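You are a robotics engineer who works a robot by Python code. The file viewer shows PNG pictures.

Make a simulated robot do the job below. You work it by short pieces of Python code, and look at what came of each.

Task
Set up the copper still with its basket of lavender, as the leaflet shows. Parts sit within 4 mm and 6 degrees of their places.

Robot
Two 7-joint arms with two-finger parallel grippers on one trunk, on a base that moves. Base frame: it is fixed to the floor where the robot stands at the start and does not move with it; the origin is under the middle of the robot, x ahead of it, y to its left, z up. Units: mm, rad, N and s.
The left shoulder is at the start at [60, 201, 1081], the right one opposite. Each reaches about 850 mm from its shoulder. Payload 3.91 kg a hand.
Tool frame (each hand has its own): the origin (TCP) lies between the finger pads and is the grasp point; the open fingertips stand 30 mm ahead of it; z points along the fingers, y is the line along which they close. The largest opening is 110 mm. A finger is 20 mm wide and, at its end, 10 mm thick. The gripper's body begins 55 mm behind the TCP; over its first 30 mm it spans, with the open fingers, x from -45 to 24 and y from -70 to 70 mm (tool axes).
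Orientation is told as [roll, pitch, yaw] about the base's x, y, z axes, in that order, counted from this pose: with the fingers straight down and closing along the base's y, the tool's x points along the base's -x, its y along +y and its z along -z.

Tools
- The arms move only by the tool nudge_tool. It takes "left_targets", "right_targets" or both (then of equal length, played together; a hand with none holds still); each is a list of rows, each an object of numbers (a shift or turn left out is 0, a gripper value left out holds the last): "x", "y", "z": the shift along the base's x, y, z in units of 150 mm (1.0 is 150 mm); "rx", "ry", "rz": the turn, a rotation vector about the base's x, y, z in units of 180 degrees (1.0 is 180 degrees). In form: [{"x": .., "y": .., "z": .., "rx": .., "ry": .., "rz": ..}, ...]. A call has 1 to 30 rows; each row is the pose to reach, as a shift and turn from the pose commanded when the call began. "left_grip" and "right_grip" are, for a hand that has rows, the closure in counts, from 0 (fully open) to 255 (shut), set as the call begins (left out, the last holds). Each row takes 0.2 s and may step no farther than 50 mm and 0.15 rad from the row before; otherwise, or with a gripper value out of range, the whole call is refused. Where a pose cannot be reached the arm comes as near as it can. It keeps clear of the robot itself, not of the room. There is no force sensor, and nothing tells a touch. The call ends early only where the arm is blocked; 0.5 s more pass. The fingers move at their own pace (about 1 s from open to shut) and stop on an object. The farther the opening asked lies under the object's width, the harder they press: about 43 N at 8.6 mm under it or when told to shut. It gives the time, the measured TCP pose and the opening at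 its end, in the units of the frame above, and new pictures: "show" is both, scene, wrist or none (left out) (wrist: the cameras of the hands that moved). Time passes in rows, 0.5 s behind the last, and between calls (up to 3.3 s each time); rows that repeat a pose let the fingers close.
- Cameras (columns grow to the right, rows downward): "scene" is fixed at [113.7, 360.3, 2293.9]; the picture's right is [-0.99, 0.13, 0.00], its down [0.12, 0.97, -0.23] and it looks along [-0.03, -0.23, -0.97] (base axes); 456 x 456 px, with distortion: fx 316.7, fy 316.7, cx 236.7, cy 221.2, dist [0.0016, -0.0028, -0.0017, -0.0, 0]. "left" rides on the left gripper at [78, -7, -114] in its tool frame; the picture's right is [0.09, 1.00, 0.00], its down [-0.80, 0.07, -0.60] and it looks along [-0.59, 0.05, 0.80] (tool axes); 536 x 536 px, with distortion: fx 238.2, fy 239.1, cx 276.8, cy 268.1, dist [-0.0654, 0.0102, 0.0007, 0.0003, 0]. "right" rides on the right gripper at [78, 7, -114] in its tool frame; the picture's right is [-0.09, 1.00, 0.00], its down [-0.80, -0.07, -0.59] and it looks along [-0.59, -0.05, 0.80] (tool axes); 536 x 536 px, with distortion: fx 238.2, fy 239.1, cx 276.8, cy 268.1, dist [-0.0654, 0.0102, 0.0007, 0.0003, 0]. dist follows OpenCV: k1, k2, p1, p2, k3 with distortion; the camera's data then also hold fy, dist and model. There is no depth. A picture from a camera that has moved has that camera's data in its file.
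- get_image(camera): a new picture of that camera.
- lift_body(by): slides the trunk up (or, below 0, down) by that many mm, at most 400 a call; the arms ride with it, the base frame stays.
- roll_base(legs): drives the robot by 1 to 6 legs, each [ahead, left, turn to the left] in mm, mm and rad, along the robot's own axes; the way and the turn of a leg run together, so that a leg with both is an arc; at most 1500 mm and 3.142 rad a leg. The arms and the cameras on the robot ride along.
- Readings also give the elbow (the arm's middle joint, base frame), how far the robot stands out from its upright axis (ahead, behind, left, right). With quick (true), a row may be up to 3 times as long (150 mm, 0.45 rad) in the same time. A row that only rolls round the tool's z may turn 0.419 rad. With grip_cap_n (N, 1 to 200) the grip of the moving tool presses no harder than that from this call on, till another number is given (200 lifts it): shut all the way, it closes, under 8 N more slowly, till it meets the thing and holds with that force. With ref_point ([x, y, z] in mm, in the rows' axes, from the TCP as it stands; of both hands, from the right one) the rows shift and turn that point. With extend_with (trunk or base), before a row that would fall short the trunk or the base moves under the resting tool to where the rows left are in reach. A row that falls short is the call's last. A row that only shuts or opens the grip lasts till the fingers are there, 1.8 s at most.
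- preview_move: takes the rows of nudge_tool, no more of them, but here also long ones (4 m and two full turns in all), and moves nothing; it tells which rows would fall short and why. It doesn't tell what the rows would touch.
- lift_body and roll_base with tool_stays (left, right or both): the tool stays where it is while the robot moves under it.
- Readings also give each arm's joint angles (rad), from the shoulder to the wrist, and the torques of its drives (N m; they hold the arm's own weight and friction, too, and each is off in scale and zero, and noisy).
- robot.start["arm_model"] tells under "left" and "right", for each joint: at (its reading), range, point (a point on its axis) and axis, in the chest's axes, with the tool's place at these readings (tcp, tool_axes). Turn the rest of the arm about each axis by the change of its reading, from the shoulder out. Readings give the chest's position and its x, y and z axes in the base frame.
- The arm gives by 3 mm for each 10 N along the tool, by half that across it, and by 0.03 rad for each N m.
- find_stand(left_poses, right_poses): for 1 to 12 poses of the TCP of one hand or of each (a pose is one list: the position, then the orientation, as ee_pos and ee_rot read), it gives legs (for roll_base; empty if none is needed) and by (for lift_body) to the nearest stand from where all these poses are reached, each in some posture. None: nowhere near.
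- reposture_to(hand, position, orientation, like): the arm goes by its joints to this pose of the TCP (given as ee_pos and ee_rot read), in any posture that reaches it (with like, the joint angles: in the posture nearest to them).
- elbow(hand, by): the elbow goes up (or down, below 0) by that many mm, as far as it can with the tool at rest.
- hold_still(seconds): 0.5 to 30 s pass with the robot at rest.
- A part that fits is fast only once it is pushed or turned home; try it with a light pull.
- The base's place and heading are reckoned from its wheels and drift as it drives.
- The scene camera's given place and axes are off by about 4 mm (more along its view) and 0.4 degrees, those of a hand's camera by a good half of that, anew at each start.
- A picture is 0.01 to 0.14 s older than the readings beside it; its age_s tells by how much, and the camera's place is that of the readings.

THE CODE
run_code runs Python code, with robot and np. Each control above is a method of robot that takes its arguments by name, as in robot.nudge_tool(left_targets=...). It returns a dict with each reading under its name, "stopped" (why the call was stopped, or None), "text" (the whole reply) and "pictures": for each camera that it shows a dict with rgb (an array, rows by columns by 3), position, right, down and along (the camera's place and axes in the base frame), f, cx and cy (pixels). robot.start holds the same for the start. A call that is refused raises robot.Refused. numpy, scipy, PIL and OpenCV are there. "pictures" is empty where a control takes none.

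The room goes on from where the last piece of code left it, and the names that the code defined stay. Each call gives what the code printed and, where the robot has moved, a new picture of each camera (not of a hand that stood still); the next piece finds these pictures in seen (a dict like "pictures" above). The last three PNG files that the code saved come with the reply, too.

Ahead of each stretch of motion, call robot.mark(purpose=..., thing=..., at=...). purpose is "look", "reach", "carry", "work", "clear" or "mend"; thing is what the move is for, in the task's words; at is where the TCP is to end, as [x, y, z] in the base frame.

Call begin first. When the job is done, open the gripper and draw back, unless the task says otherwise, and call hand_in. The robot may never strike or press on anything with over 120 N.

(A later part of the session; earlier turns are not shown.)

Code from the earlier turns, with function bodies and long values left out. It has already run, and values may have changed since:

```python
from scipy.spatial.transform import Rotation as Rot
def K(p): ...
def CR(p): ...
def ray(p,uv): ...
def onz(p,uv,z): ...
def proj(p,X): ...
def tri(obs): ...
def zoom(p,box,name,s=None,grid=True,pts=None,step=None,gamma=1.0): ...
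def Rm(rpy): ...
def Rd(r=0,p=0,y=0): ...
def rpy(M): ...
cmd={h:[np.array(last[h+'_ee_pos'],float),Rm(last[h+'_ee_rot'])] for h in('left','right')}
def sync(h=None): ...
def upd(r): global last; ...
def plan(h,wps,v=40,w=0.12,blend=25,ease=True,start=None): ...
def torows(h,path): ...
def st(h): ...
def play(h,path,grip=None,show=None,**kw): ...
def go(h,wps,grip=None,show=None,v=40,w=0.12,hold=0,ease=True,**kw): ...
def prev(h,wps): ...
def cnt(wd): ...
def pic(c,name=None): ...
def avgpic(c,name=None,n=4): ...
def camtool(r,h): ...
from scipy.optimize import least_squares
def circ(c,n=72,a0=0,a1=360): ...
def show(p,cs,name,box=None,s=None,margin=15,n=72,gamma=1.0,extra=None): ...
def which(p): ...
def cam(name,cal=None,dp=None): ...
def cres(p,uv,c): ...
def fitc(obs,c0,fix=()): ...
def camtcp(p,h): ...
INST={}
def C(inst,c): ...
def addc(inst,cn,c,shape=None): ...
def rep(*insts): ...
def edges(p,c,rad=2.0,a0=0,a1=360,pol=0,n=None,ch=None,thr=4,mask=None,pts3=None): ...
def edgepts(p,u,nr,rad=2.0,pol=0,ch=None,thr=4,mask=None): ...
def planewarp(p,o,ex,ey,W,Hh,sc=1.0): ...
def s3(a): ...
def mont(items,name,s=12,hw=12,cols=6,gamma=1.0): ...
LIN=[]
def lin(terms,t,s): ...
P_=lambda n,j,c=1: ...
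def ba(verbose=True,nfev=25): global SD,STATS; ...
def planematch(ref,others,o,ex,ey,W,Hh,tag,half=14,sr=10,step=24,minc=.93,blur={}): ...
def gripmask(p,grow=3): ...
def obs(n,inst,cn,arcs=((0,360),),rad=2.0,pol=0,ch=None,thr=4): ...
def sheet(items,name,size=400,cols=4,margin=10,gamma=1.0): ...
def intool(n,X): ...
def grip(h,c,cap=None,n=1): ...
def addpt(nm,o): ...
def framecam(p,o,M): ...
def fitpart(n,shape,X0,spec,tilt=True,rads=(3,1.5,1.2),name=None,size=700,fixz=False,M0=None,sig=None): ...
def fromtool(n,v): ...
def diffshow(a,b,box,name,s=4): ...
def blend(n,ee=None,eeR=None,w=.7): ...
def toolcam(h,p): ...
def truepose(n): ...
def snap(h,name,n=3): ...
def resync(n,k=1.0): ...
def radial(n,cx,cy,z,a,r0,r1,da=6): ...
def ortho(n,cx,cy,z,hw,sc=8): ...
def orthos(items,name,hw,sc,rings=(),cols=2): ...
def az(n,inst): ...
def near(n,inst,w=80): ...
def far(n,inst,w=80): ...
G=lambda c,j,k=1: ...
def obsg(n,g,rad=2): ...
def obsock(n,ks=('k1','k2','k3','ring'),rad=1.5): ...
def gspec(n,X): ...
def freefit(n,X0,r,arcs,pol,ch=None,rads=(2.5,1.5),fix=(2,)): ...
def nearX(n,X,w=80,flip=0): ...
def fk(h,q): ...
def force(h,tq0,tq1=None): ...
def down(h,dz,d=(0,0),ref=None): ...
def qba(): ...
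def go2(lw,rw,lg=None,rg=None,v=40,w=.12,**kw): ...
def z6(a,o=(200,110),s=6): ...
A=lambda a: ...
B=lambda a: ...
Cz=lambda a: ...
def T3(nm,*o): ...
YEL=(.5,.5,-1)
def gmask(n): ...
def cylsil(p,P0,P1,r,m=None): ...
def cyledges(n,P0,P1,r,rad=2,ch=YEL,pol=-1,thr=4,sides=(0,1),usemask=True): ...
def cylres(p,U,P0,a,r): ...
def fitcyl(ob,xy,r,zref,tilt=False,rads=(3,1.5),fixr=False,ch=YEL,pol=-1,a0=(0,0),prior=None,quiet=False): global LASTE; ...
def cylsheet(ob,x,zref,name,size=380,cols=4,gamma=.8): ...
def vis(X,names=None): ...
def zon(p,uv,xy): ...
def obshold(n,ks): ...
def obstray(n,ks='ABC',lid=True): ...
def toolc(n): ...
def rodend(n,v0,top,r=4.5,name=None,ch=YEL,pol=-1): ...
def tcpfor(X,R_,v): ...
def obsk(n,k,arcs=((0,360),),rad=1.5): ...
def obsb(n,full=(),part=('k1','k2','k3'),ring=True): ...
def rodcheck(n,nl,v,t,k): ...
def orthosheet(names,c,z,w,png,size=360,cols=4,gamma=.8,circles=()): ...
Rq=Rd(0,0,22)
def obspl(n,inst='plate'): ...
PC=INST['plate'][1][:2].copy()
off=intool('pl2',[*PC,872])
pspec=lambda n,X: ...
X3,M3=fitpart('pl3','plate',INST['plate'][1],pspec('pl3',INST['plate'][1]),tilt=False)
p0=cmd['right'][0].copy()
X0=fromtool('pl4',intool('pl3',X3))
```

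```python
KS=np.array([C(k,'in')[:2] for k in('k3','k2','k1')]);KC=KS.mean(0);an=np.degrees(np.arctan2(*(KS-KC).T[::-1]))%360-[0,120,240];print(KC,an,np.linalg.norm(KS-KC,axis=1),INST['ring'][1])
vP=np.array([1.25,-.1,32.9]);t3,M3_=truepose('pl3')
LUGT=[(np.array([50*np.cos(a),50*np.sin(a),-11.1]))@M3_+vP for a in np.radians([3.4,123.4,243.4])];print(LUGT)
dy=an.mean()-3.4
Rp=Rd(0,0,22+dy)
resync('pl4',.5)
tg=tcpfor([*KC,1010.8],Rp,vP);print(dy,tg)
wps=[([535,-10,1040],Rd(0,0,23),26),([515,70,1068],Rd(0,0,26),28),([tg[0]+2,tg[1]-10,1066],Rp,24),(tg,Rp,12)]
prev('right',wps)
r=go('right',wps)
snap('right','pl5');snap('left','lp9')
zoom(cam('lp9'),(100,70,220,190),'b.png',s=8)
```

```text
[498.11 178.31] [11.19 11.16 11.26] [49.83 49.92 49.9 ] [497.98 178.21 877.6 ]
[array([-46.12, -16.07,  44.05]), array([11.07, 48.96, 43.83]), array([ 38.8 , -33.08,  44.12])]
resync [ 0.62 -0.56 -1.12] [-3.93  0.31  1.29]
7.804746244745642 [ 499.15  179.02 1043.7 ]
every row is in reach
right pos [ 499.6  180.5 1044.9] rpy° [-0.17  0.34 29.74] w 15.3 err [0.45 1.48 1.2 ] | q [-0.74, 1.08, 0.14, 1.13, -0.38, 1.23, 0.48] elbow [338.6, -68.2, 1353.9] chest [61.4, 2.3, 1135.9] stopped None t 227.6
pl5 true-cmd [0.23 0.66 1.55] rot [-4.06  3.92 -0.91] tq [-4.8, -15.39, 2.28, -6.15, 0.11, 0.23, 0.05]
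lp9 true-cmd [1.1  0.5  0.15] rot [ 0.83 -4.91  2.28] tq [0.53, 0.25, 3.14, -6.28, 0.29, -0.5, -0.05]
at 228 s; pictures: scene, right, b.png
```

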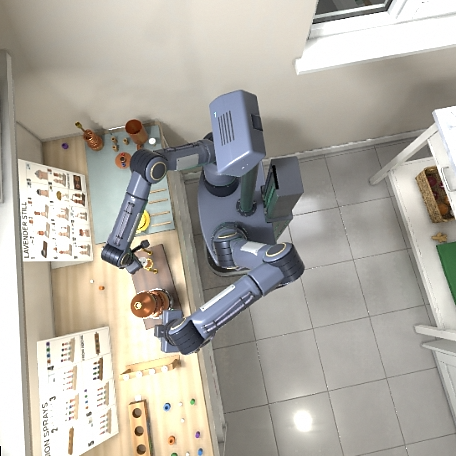

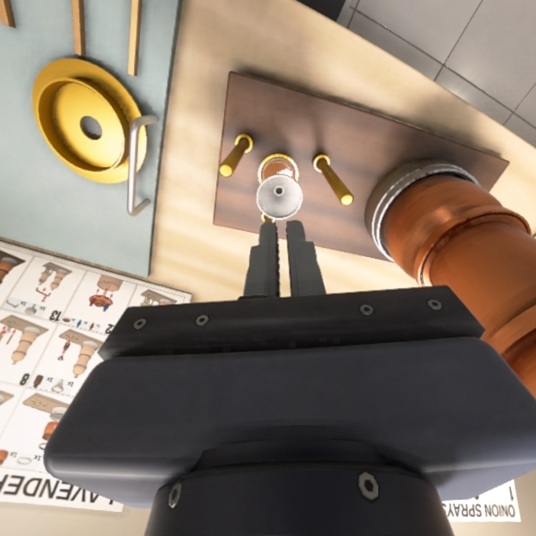

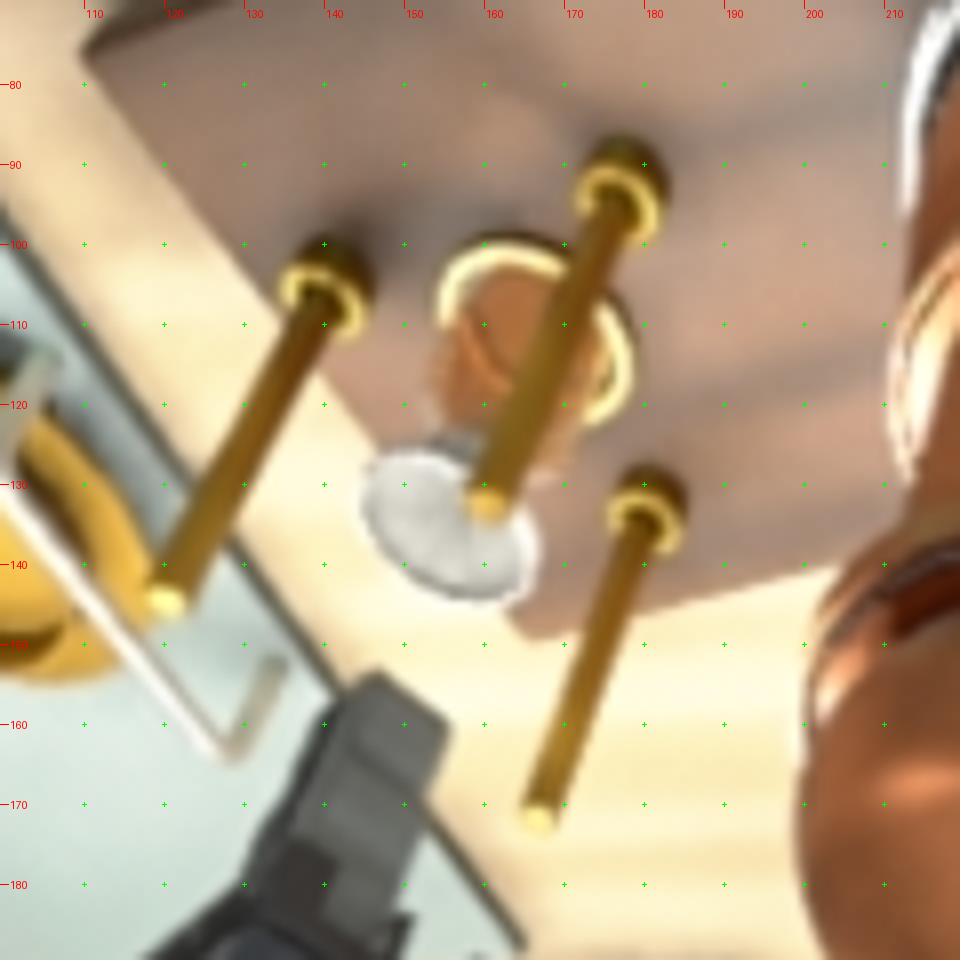

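```python
obsb('pl5',(),('k1','k2'));obsb('lp9',(),ring=False);qba()
c0=onz(cam('pl5'),(91,127),872);print(c0)
X5,M5=fitpart('pl5','plate',[c0[0],c0[1],871.1],{'cin':(1,nearX('pl5',c0,100,180),None),'out':(-1,((150,400),),YEL),'hole':(1,nearX('pl5',c0,90),None)},tilt=True,name='b.png',rads=(4,2,1.2))
zoom(cam('pl5'),(20,40,180,200),'a.png',s=7,gamma=.7)
avgpic('scene','s8');zoom(cam('s8'),(100,180,180,280),'c.png',s=9)
```

```text
[534.02 -29.52 872.  ]
pl5 plate world [534.85 -28.52 870.34] tool [  72.6  -198.42  175.47] axis [-12.78  10.46 999.86] med 0.14 {'cin': 47, 'out': 82, 'hole': 12}
at 228 s; pictures: b.png, a.png, c.png
```

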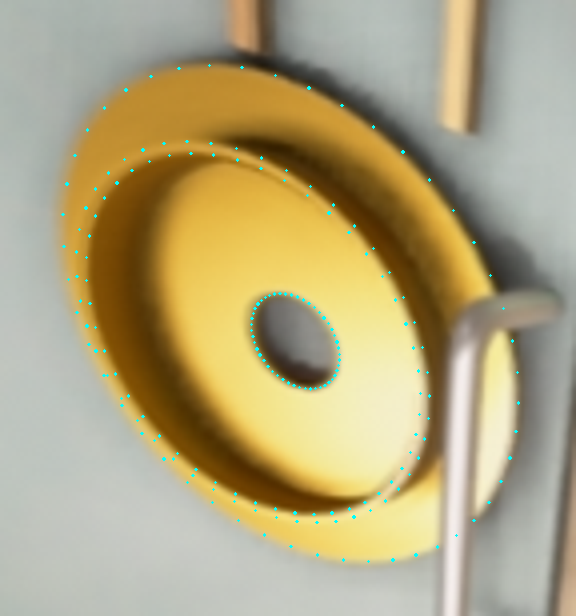

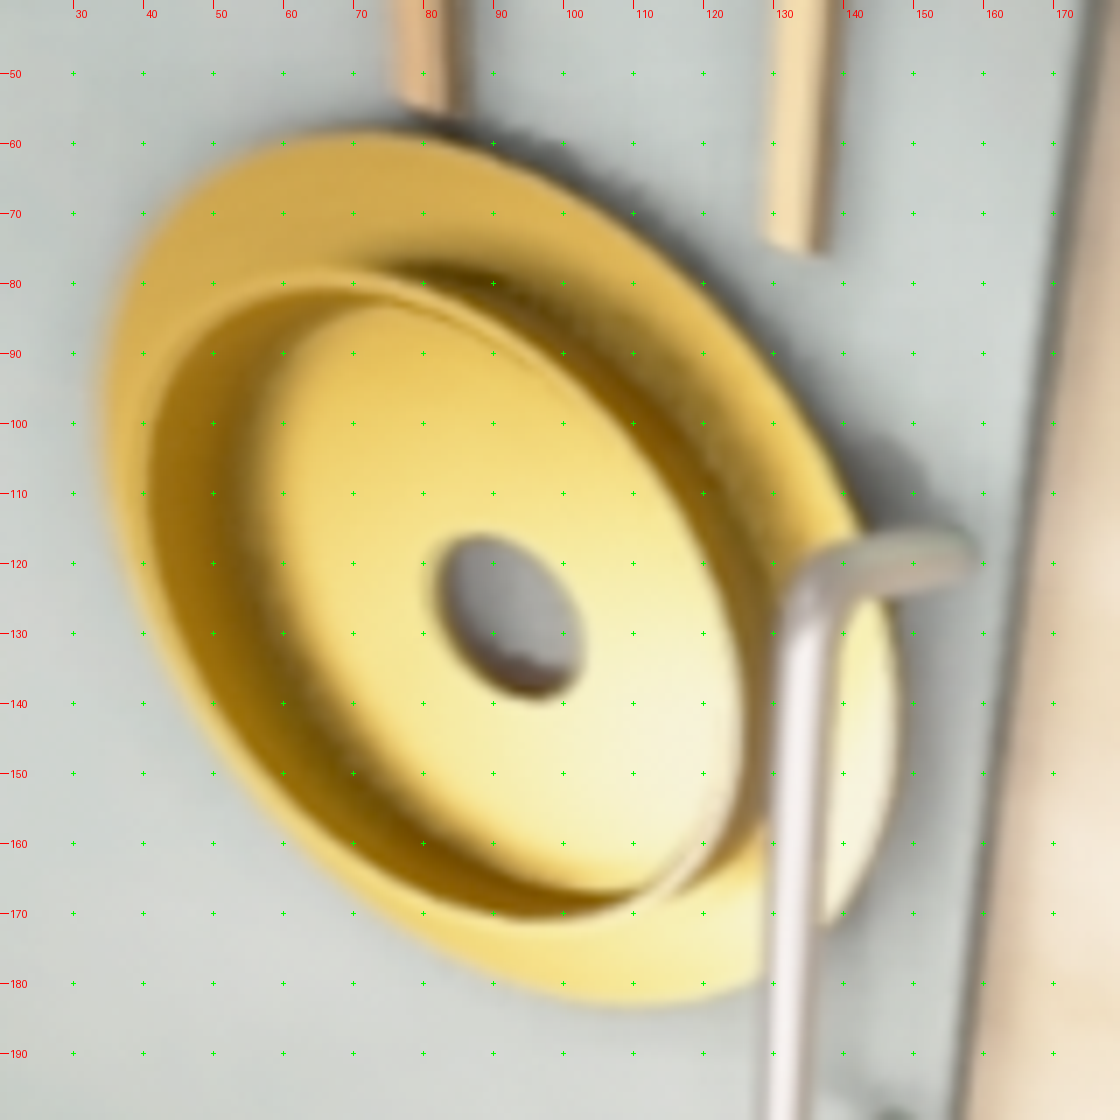

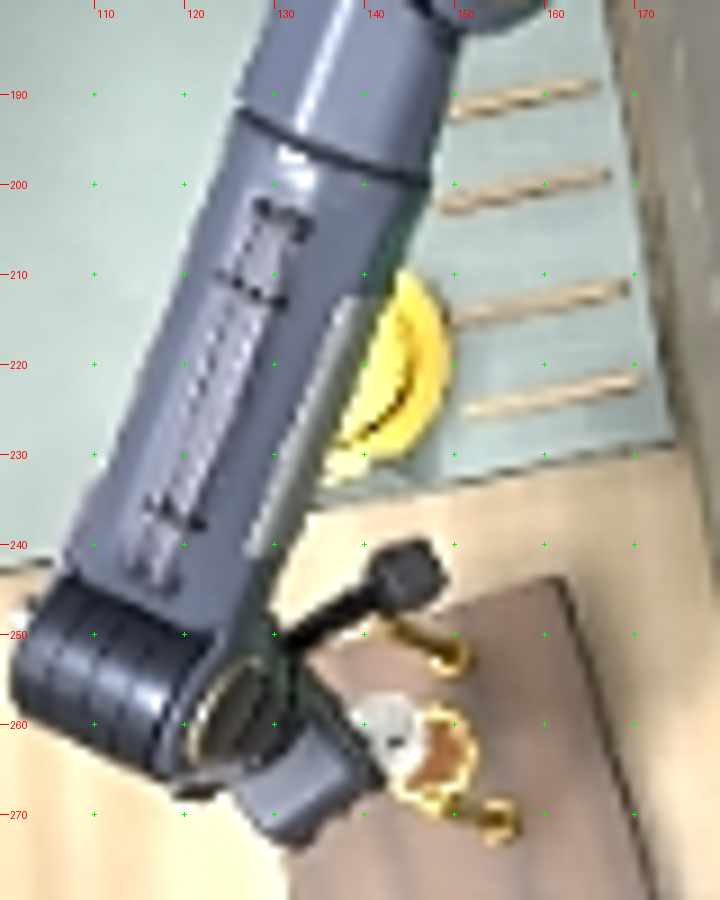

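```python
INST['plate2']=['plate',np.array([X5[0],X5[1],871.1])]
obs('pl5','plate2','cin',pol=1,arcs=far('pl5','plate2',100),rad=2);obs('pl5','plate2','out',arcs=((150,400),),pol=-1,rad=2,ch=YEL);obs('pl5','plate2','hole',arcs=near('pl5','plate2',90),pol=1,rad=2)
LIN.append(([(('in','plate2'),2,1.),(('in','plate'),2,-1.)],0.,.05));qba();rep('plate2')
PC2=INST['plate2'][1][:2].copy()
lug=[(PC2[0]+50*np.cos(np.radians(a)),PC2[1]+50*np.sin(np.radians(a)),8.5) for a in(3.4,123.4,243.4)]
orthosheet(['lp9','pl5'],PC2,860,90,'a.png',circles=lug,gamma=.6,size=640)
orthosheet(['lp8'],PC,860,90,'b.png',circles=[(PC[0]+50*np.cos(np.radians(a)),PC[1]+50*np.sin(np.radians(a)),8.5) for a in(3.4,123.4,243.4)],gamma=.6,size=640)
T3('handle corner near',('pl5',(135.5,122)),('pl1',(405,202)),('pl4',(384,181)))
T3('handle foot near',('pl5',(155,119)),('pl1',(384,180)))
```

```text
plate2 xy [534.68 -28.18] sd [0.4  0.44] {'out': (871.2, 60.2), 'hole': (871.9, 11.7), 'cout': (888.2, 44.1), 'cin': (888.2, 41.8)}
handle corner near [500.83  30.42 904.62] [[-0.2, -0.6], [-0.7, -2.4], [0.6, 2.7]]
handle foot near [500.32  31.65 862.78] [[0.1, -0.9], [-0.4, 1.1]]
at 228 s; pictures: a.png, b.png
```

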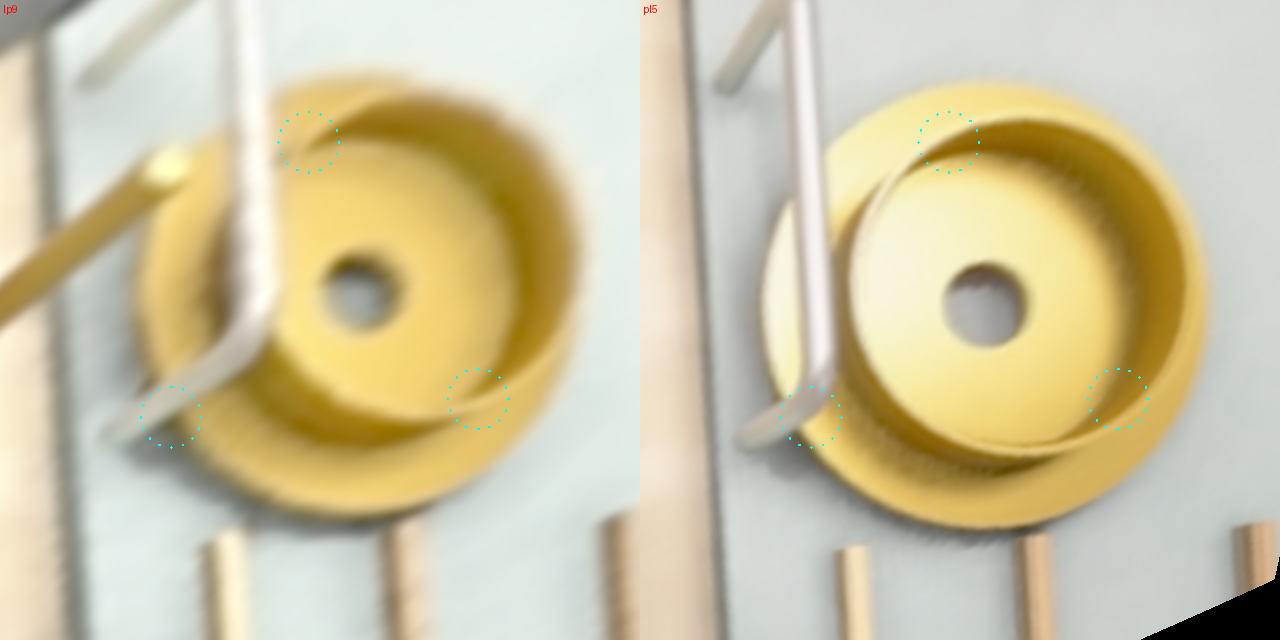

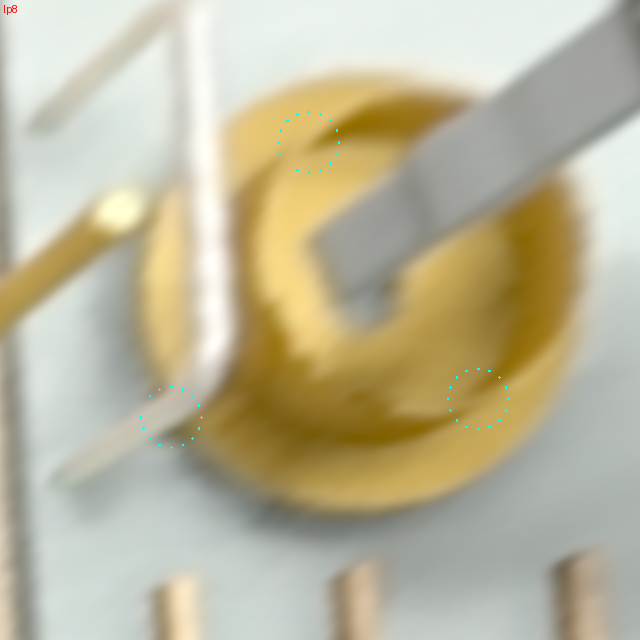

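```python
robot.mark(purpose='mend',thing='brass plate: grip it anew',at=[530,-34,904])
Rq=Rd(0,-25,55);fw=np.array([np.cos(np.radians(55)),np.sin(np.radians(55))])
G2=PC2-7.6*fw;print(G2)
resync('pl5',.8)
wps=[([506,110,1050],Rd(0,-5,35),28),([524,5,1025],Rd(0,-20,51),30),([*(G2+[0,-1]),975],Rq,24),([*G2,945],Rq,18)]
prev('right',wps+[([*G2,904],Rq)])
r=go('right',wps,grip=cnt(104))
snap('right','pl6');obspl('pl6','plate2');qba();print(truepose('pl6')[0]-cmd['right'][0]);rep('plate2')
sheet([('pl6','plate2')],'a.png',size=900)
```

```text
[530.32 -34.41]
resync [0.62 1.06 1.33] [-3.4   3.45 -0.48]
every row is in reach
right pos [530.7 -35.6 942.2] rpy° [ -0.06 -25.04  55.06] w 104.0 err [ 0.38 -1.19 -2.8 ] | q [-0.11, 0.78, 0.16, 1.93, -0.65, 0.24, -0.17] elbow [354.9, -256.6, 1371.7] chest [61.6, 0.9, 1135.7] stopped None t 230.9
pl6 true-cmd [ 0.11 -1.4  -2.67] rot [ 0.4  -0.53 -0.01] tq [-3.89, -12.6, 3.42, -3.41, 0.13, -0.24, -0.01]
[-0.11 -0.96 -2.84]
plate2 xy [534.82 -28.36] sd [0.36 0.4 ] {'out': (871.1, 60.2), 'hole': (872.0, 11.7), 'cout': (888.2, 44.1), 'cin': (888.2, 41.8)}
at 231 s; pictures: scene, right, a.png
```

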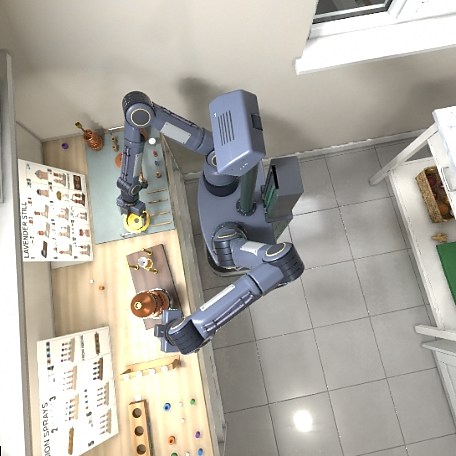

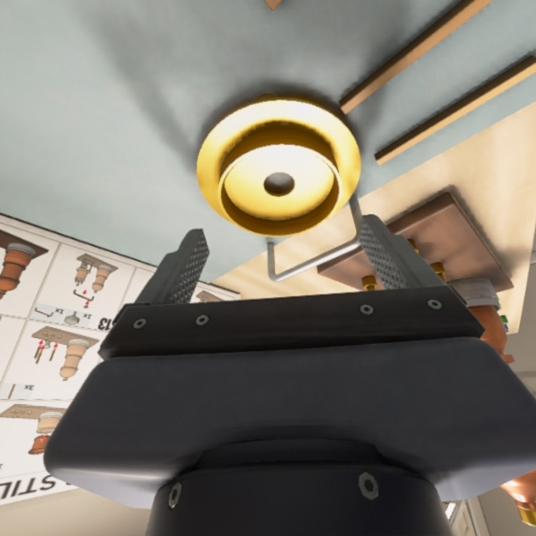

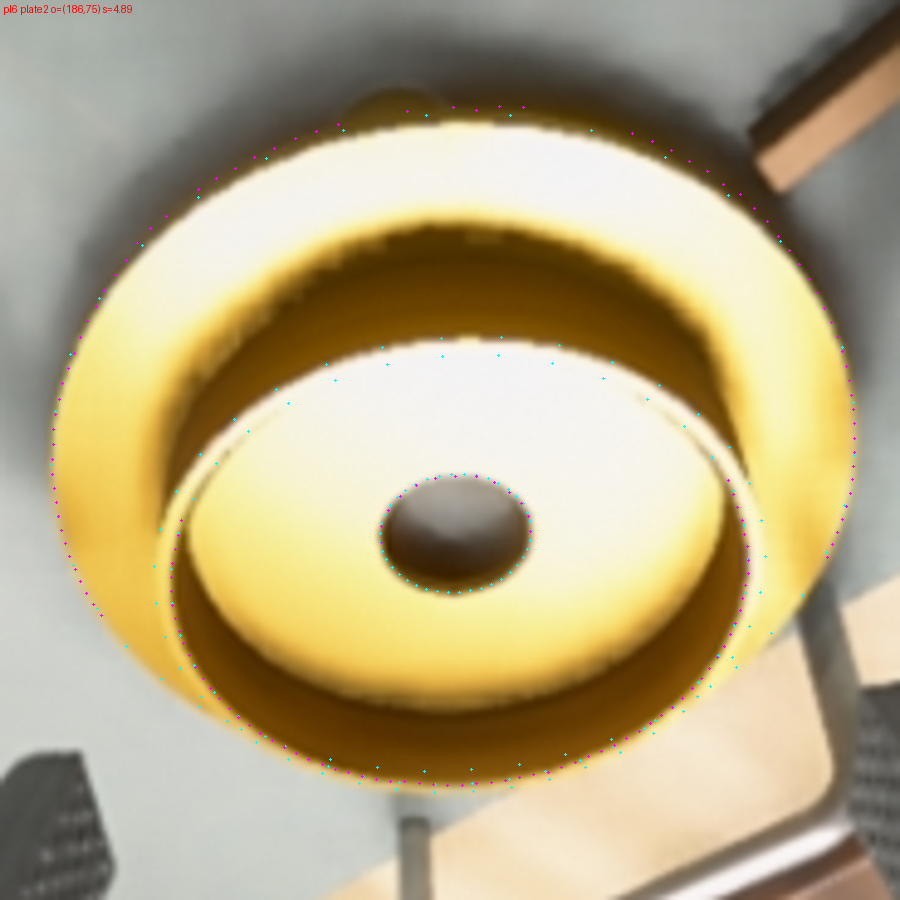

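```python
addc('plate2','top',[*INST['plate2'][1][:2],872,60.1])
def obspl2(n,inst):
    obs(n,inst,'cin',pol=1,arcs=far(n,inst,100),rad=2.5);obs(n,inst,'top',arcs=near(n,inst,55),pol=-1,rad=2.5);obs(n,inst,'hole',arcs=near(n,inst,100),pol=1,rad=2.5);obs(n,inst,'cout',arcs=near(n,inst,60),pol=-1,rad=2)
    a=az(n,inst);obs(n,inst,'out',arcs=((a+75,a+105),(a-105,a-75)),pol=-1,rad=2,ch=YEL)
obspl2('pl6','plate2');obs('rb6','plate','top',arcs=((130,200),),pol=-1,rad=2);obs('rb5','plate','top',arcs=((130,200),),pol=-1,rad=2);obs('pot1','plate','top',arcs=((0,360),),pol=-1,rad=2,ch=YEL);qba();rep('plate2')
def lugfit(n,X,M,a0,png,r=8.5,dz=-11.1):
    q=framecam(cam(n),np.array(X,float),M);a=a0
    for rad in(3,1.5):
        c=np.array([50*np.cos(np.radians(a)),50*np.sin(np.radians(a)),dz,r])
        U=edges(q,c,rad,a-52,a+52,-1,n=24,ch=YEL,thr=2)
        def f(x):
            cc=np.array([(50+x[1])*np.cos(np.radians(x[0])),(50+x[1])*np.sin(np.radians(x[0])),dz,r]);return np.r_[cres(q,U,cc),x[1]*.2]
        s=least_squares(f,[a,0],loss='cauchy',f_scale=.4);a=s.x[0]
    c=np.array([(50+s.x[1])*np.cos(np.radians(a)),(50+s.x[1])*np.sin(np.radians(a)),dz,r]);print('lug az',round(a,2),'dr',round(s.x[1],2),len(U),np.round(np.median(abs(s.fun)),2))
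    u=proj(q,c[:3]).astype(int);zoom(q,(u[0]-25,u[1]-25,u[0]+25,u[1]+15),png,s=18,pts=np.vstack([U,proj(q,circ(c,16))]),gamma=.55,grid=False)
    return a
aL=lugfit('pl6',INST['plate2'][1],np.eye(3),243,'a.png');print(truepose('pl6')[0]-cmd['right'][0])
```

```text
plate2 xy [534.82 -28.28] sd [0.36 0.4 ] {'out': (871.2, 60.2), 'hole': (871.9, 11.7), 'cout': (888.2, 44.1), 'cin': (888.1, 41.8), 'top': (872.0, 60.0)}
lug az 238.38 dr 0.11 22 0.16
[-0.29 -1.15 -2.88]
at 231 s; pictures: a.png
```

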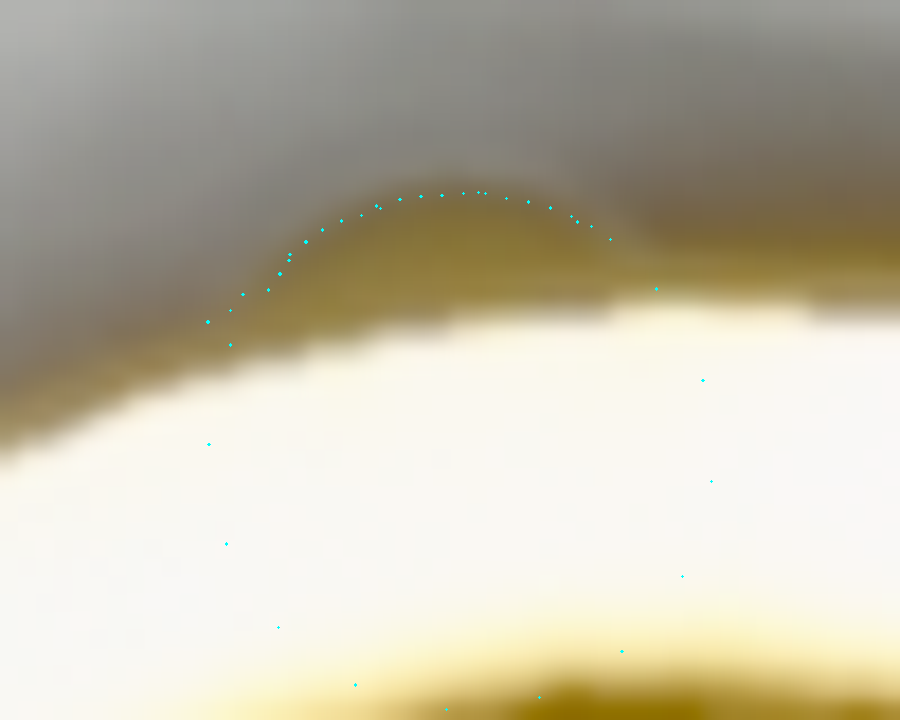

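```python
resync('pl6',.9);PC2=INST['plate2'][1][:2].copy();G2=PC2-7.6*fw
r=go('right',[([*G2,922],Rq,12),([*G2,904.0],Rq,9)])
snap('right','pl7');obspl2('pl7','plate2');qba()
off=intool('pl7',[*PC2,872]);print('plate in tool',off,'want',(np.r_[PC2,872]-np.r_[G2,904])@Rq,truepose('pl7')[0])
if abs(off[1])<1.5:
    grip('right',255,cap=14)
    snap('right','pl8')
    diffshow('pl7','pl8',(140,80,430,320),'a.png',4)
```

```text
resync [-0.26 -1.03 -2.59] [ 0.13 -0.7   0.32]
right pos [531.3 -33.9 906.8] rpy° [  0.   -24.98  54.95] w 104.0 err [0.84 0.61 2.8 ] | q [-0.14, 0.87, 0.08, 1.92, -0.68, 0.14, -0.15] elbow [374.9, -242.4, 1351.2] chest [61.7, 0.9, 1135.7] stopped None t 232.4
pl7 true-cmd [ 0.55 -0.55  2.87] rot [-0.17 -0.13 -1.17] tq [-4.91, -12.37, 2.56, -3.04, 0.07, -0.38, 0.06]
plate in tool [ 6.87  0.71 34.44] want [ 6.64 -0.   32.21] [530.62 -35.47 906.13]
right pos [531.1 -33.6 906.7] rpy° [ -0.34 -24.87  54.89] w 87.8 err [0.64 0.91 2.7 ] | q [-0.16, 0.87, 0.07, 1.92, -0.68, 0.14, -0.14] elbow [376.5, -237.6, 1353.9] chest [61.7, 0.8, 1135.7] stopped None t 234.0
pl8 true-cmd [0.24 0.01 2.74] rot [-5.65 -2.47 -4.35] tq [-4.94, -13.25, 3.17, -2.67, 0.08, -0.56, 0.08]
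at 234 s; pictures: scene, right, a.png
```

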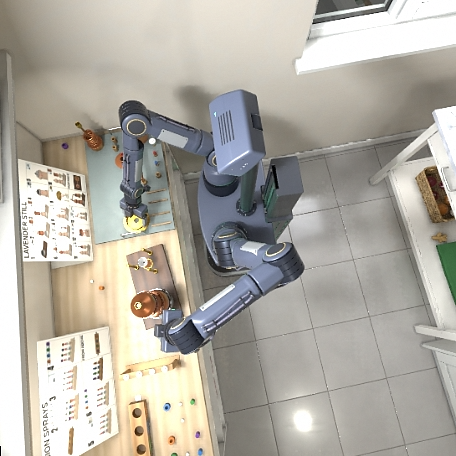

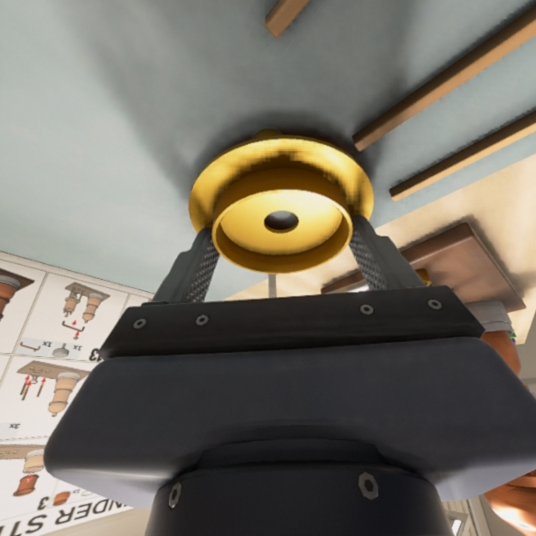

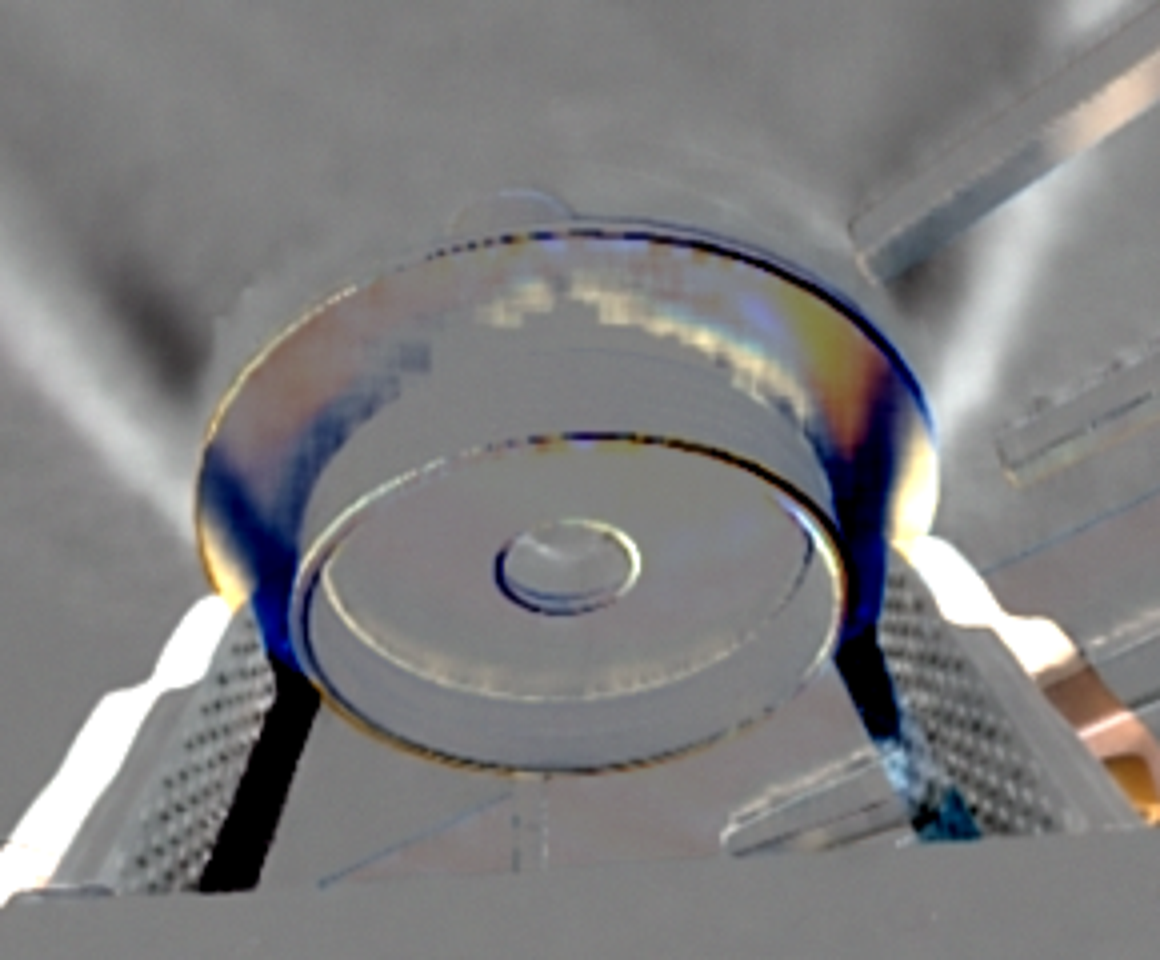

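```python
pspec2=lambda n,X:{'cin':(1,nearX(n,X,100,180),None),'top':(-1,nearX(n,X,55),None),'cout':(-1,nearX(n,X,60),None),'hole':(1,nearX(n,X,100),None)}
X8,M8=fitpart('pl8','plate',INST['plate2'][1],pspec2('pl8',INST['plate2'][1]),tilt=False)
a8=lugfit('pl8',X8,np.eye(3),238.4,'c.png')
vP=intool('pl8',X8);t8,R8=truepose('pl8')
LUGT=[(np.array([50*np.cos(a),50*np.sin(a),-11.1]))@R8+vP for a in np.radians([a8-240,a8-120,a8])];NP_=np.array([0,0,1.])@R8
robot.mark(purpose='carry',thing='brass plate onto the rods',at=[495,171,1031])
p0=cmd['right'][0].copy()
r=go('right',[(p0+[0,-3,7],None,6),(p0+[0,-14,16],None,8),(p0+[0,-15,50],None,14),(p0+[-4,-6,128],Rd(0,-25,58),18)])
snap('right','pl9')
X0=fromtool('pl9',vP);X9,M9=fitpart('pl9','plate',X0,pspec2('pl9',X0),tilt=True,name='a.png')
diffshow('pl8','pl9',(140,80,430,320),'b.png',4)
```

```text
pl8 plate world [535.58 -27.78 872.41] tool [ 6.88  0.07 34.65] axis [  -0.   -0. 1000.] med 0.09 {'cin': 45, 'top': 48, 'cout': 35, 'hole': 16}
lug az 238.43 dr 0.06 24 0.13
right pos [ 527.3  -40.7 1032.3] rpy° [ -0.23 -25.15  57.87] w 87.8 err [ 0.84 -0.19  0.3 ] | q [0.0, 0.58, 0.39, 1.9, -0.52, 0.52, -0.32] elbow [304.9, -295.9, 1402.5] chest [61.6, 0.8, 1135.7] stopped None t 236.8
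pl9 true-cmd [ 0.52 -0.3   0.66] rot [ 0.53 -4.43 -3.77] tq [-3.69, -12.05, 4.34, -4.9, 0.23, -0.5, -0.01]
pl9 plate world [531.79 -33.48 998.1 ] tool [ 6.76 -0.04 35.01] axis [ -4.45  -5.94 999.97] med 0.09 {'cin': 45, 'top': 44, 'cout': 35, 'hole': 14}
at 237 s; pictures: scene, right, c.png, a.png, b.png
```

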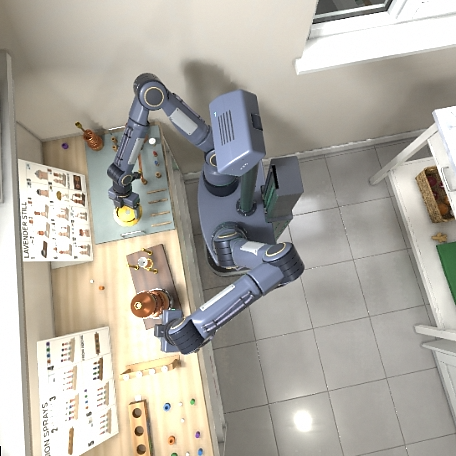

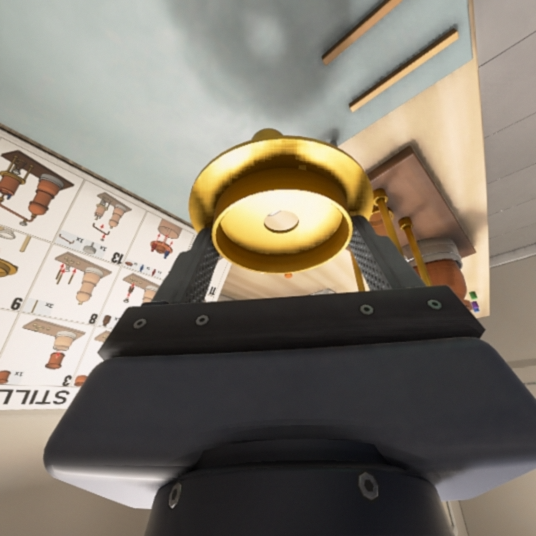

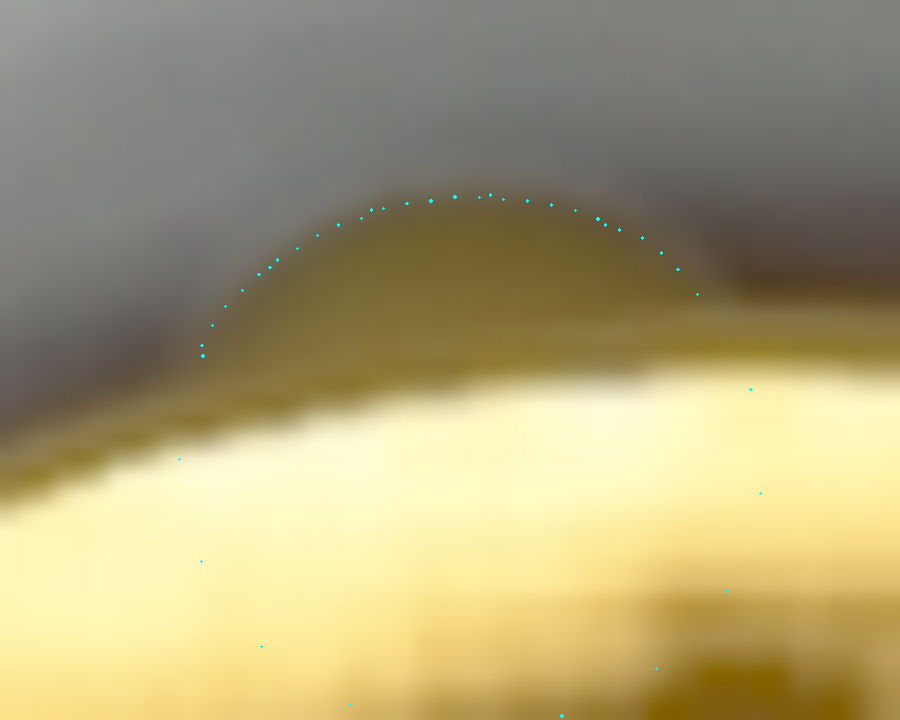

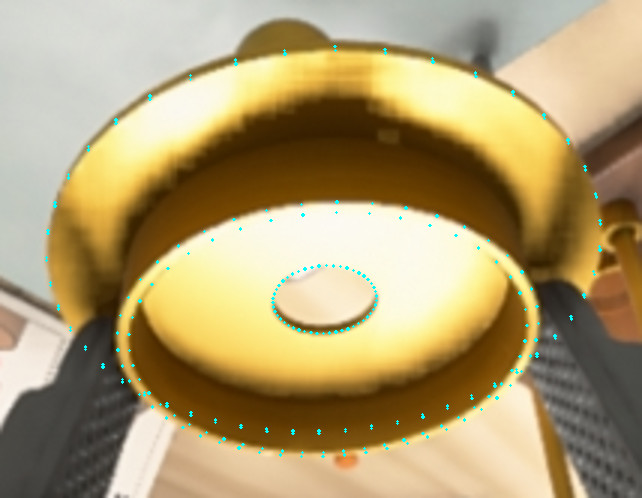

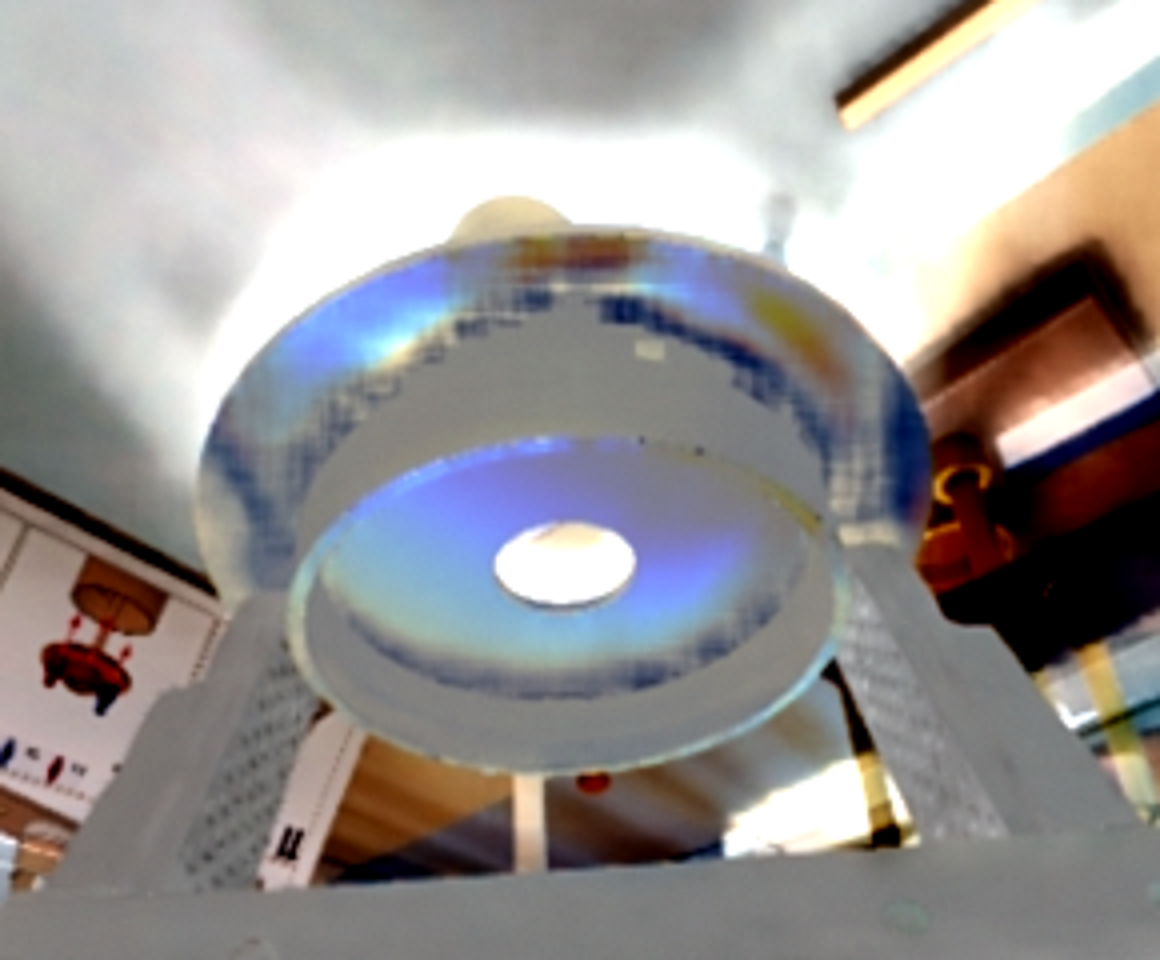

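```python
dy=an.mean()+240-a8
Rp=Rot.from_rotvec([0,0,np.radians(dy)]).as_matrix()@R8
vP=(vP+intool('pl9',X9))/2
tg=tcpfor([*KC,1011.0],Rp,vP);print(dy,tg,rpy(Rp))
wps=[([521,0,1058],Rd(0,-25,60),18),([505,100,1064],Rd(0,-25,66),22),([tg[0]+1,tg[1]-6,1060],Rp,18),(tg,Rp,9)]
prev('right',wps)
r=go('right',wps)
snap('right','pl10');snap('left','lp10')
zoom(cam('pl10'),(170,60,400,290),'a.png',s=4,gamma=.8)
zoom(cam('lp10'),(100,70,220,190),'b.png',s=8)
```

```text
12.779604717942902 [ 494.74  170.59 1045.47] [-0.01 -0.43  1.18]
every row is in reach
right pos [ 496.4  171.8 1047.5] rpy° [ -0.46 -24.69  67.61] w 87.8 err [1.66 1.21 2.03] | q [-0.49, 0.88, 0.37, 1.57, -0.61, 0.65, -0.02] elbow [346.7, -158.7, 1381.3] chest [61.3, 1.7, 1135.0] stopped None t 240.2
pl10 true-cmd [1.42 0.6  1.67] rot [-2.99 -0.85 -3.15] tq [-4.1, -14.89, 4.07, -5.55, -0.01, -0.64, 0.03]
lp10 true-cmd [ 1.66  0.9  -0.5 ] rot [ 0.69 -4.82  2.3 ] tq [0.15, 0.5, 2.69, -6.43, 0.31, -0.46, -0.11]
at 240 s; pictures: scene, right, a.png, b.png
```

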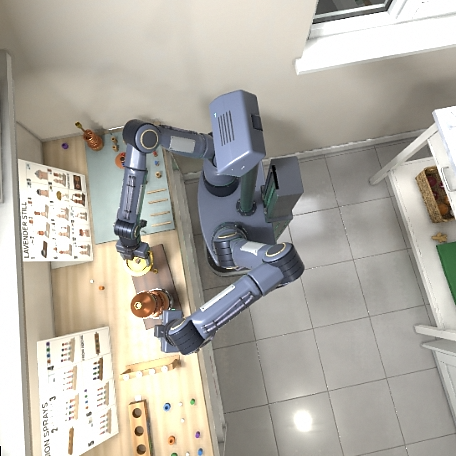

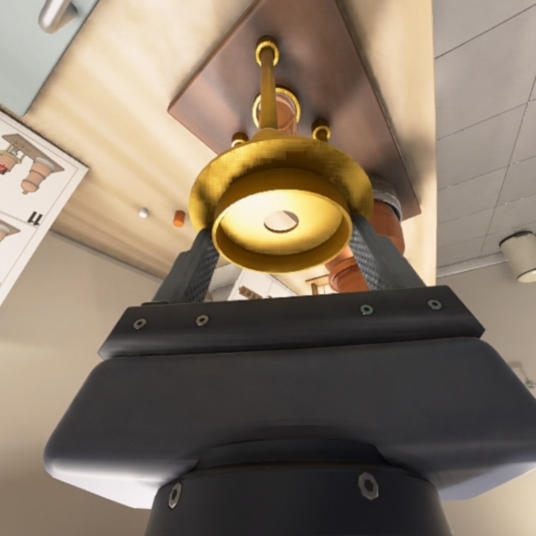

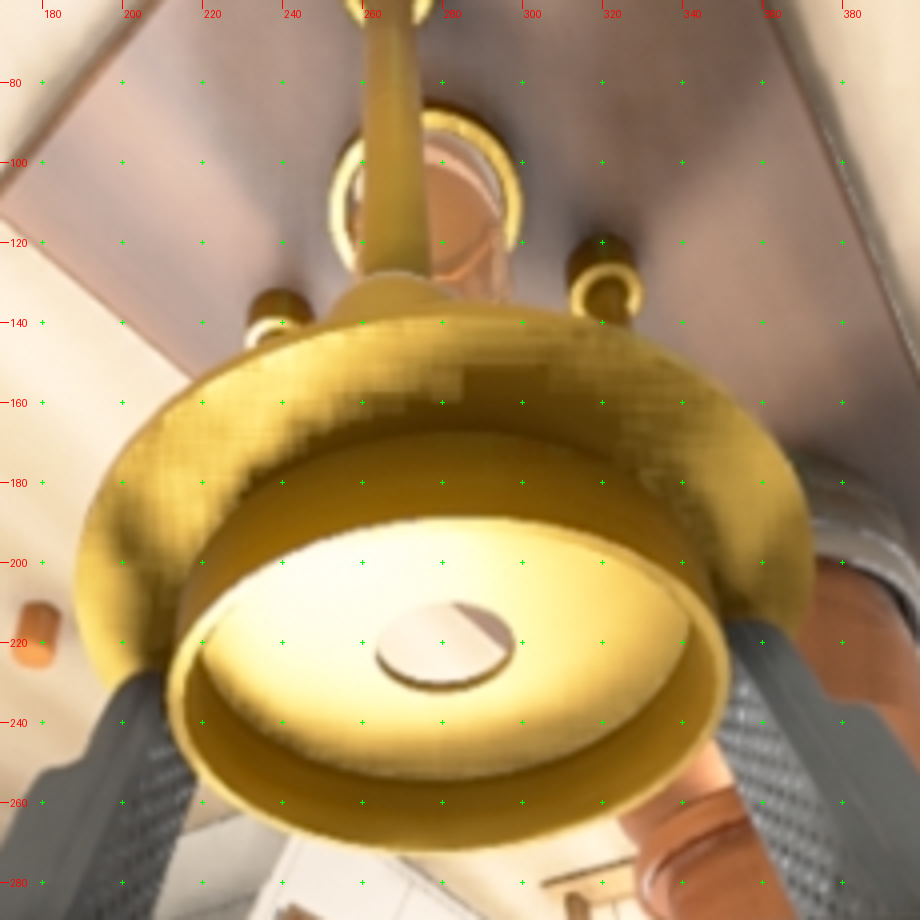

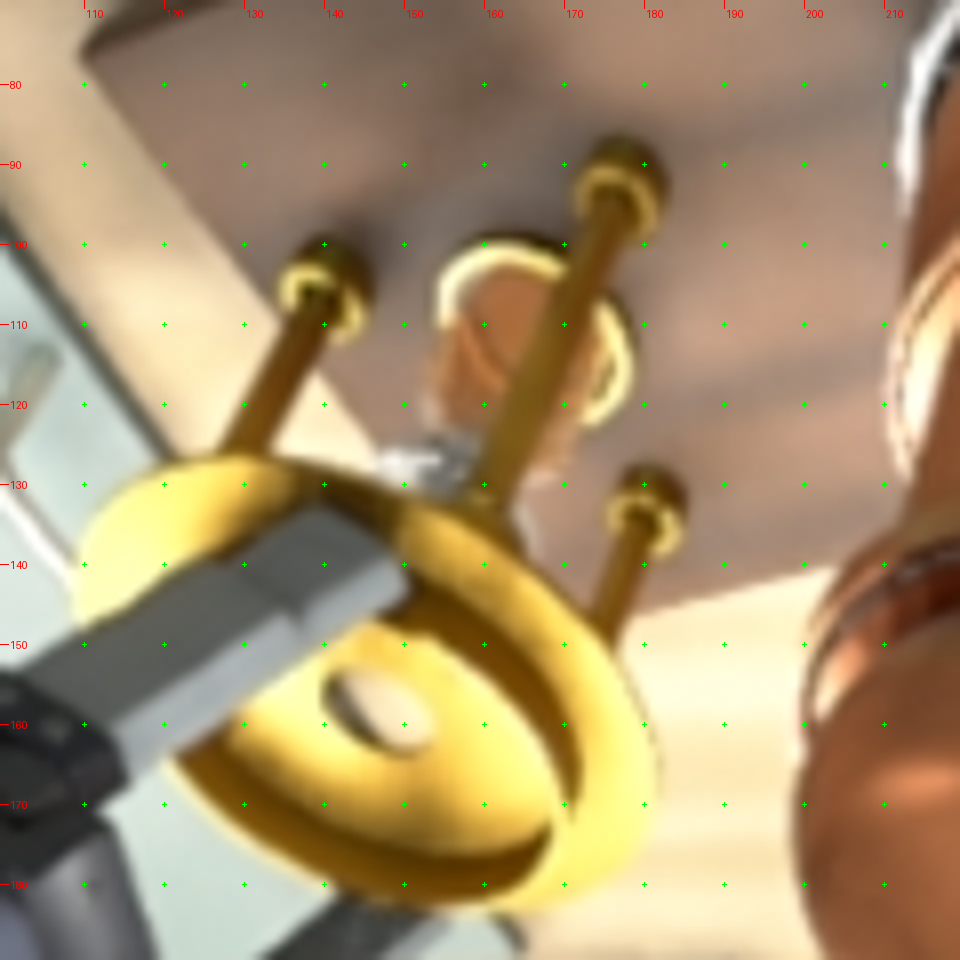

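```python
obsb('pl10',(),('k1','k2'),ring=False);obs('pl10','ring','out',arcs=((140,235),),pol=-1,rad=1.5,ch=(.5,.5,0));obsb('lp10',(),ring=False);qba()
X0=fromtool('pl10',vP);X10,M10=fitpart('pl10','plate',X0,pspec2('pl10',X0),tilt=False)
print('plate',X0,X10,'target',KC)
for v,k in zip(LUGT,('k3','k2','k1')): print(k,fromtool('pl10',v),C(k,'in')[:2],fromtool('pl10',v)[:2]-C(k,'in')[:2])
print('normal',truepose('pl10')[1]@NP_)
x=fitcyl([('pl10',900,975)],C('k1','in')[:2],4.5,985,fixr=True,prior=.05)
p=cam('lp10');u=np.vstack([proj(p,circ([*fromtool('pl10',LUGT[1]),8.5],30))]+[proj(p,circ([*X10[:2],X10[2]+dz,r_],120)) for dz,r_ in((.9,60),(17,44.1),(.9,11.7))]+[proj(p,S_) for k in('k1','k2','k3') for S_,X in cylsil(p,[*C(k,'in')[:2],890],[*C(k,'in')[:2],994.5],4.5,14)])
zoom(p,(104,100,194,190),'b.png',s=12,pts=u,grid=False)
p=cam('pl10');u=np.vstack([proj(p,circ([*fromtool('pl10',LUGT[2]),8.5],40))]+[proj(p,S_) for k in('k1',) for S_,X in cylsil(p,[*C(k,'in')[:2],890],[*C(k,'in')[:2],994.5],4.5,30)])
zoom(p,(235,90,305,160),'a.png',s=12,pts=u,grid=False)
```

```text
pl10 plate world [ 499.57  179.14 1012.75] tool [ 6.66  0.03 35.14] axis [  -0.    0. 1000.] med 0.11 {'cin': 45, 'top': 30, 'cout': 35, 'hole': 14}
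plate [ 499.48  178.89 1012.97] [ 499.57  179.14 1012.75] target [498.11 178.31]
k3 [ 548.47  188.31 1002.01] [546.95 187.99] [1.52 0.32]
k2 [ 466.58  216.5  1001.89] [465.22 215.9 ] [1.36 0.6 ]
k1 [ 483.12  131.49 1002.12] [482.05 131.06] [1.07 0.42]
normal [-0.  0.  1.]
cyl xy [482.75 131.99] tilt/100 [ 0. -0.] r 4.5 sd [1.44 2.76 0.   0.   0.  ] n [31] med 0.11
at 240 s; pictures: b.png, a.png
```

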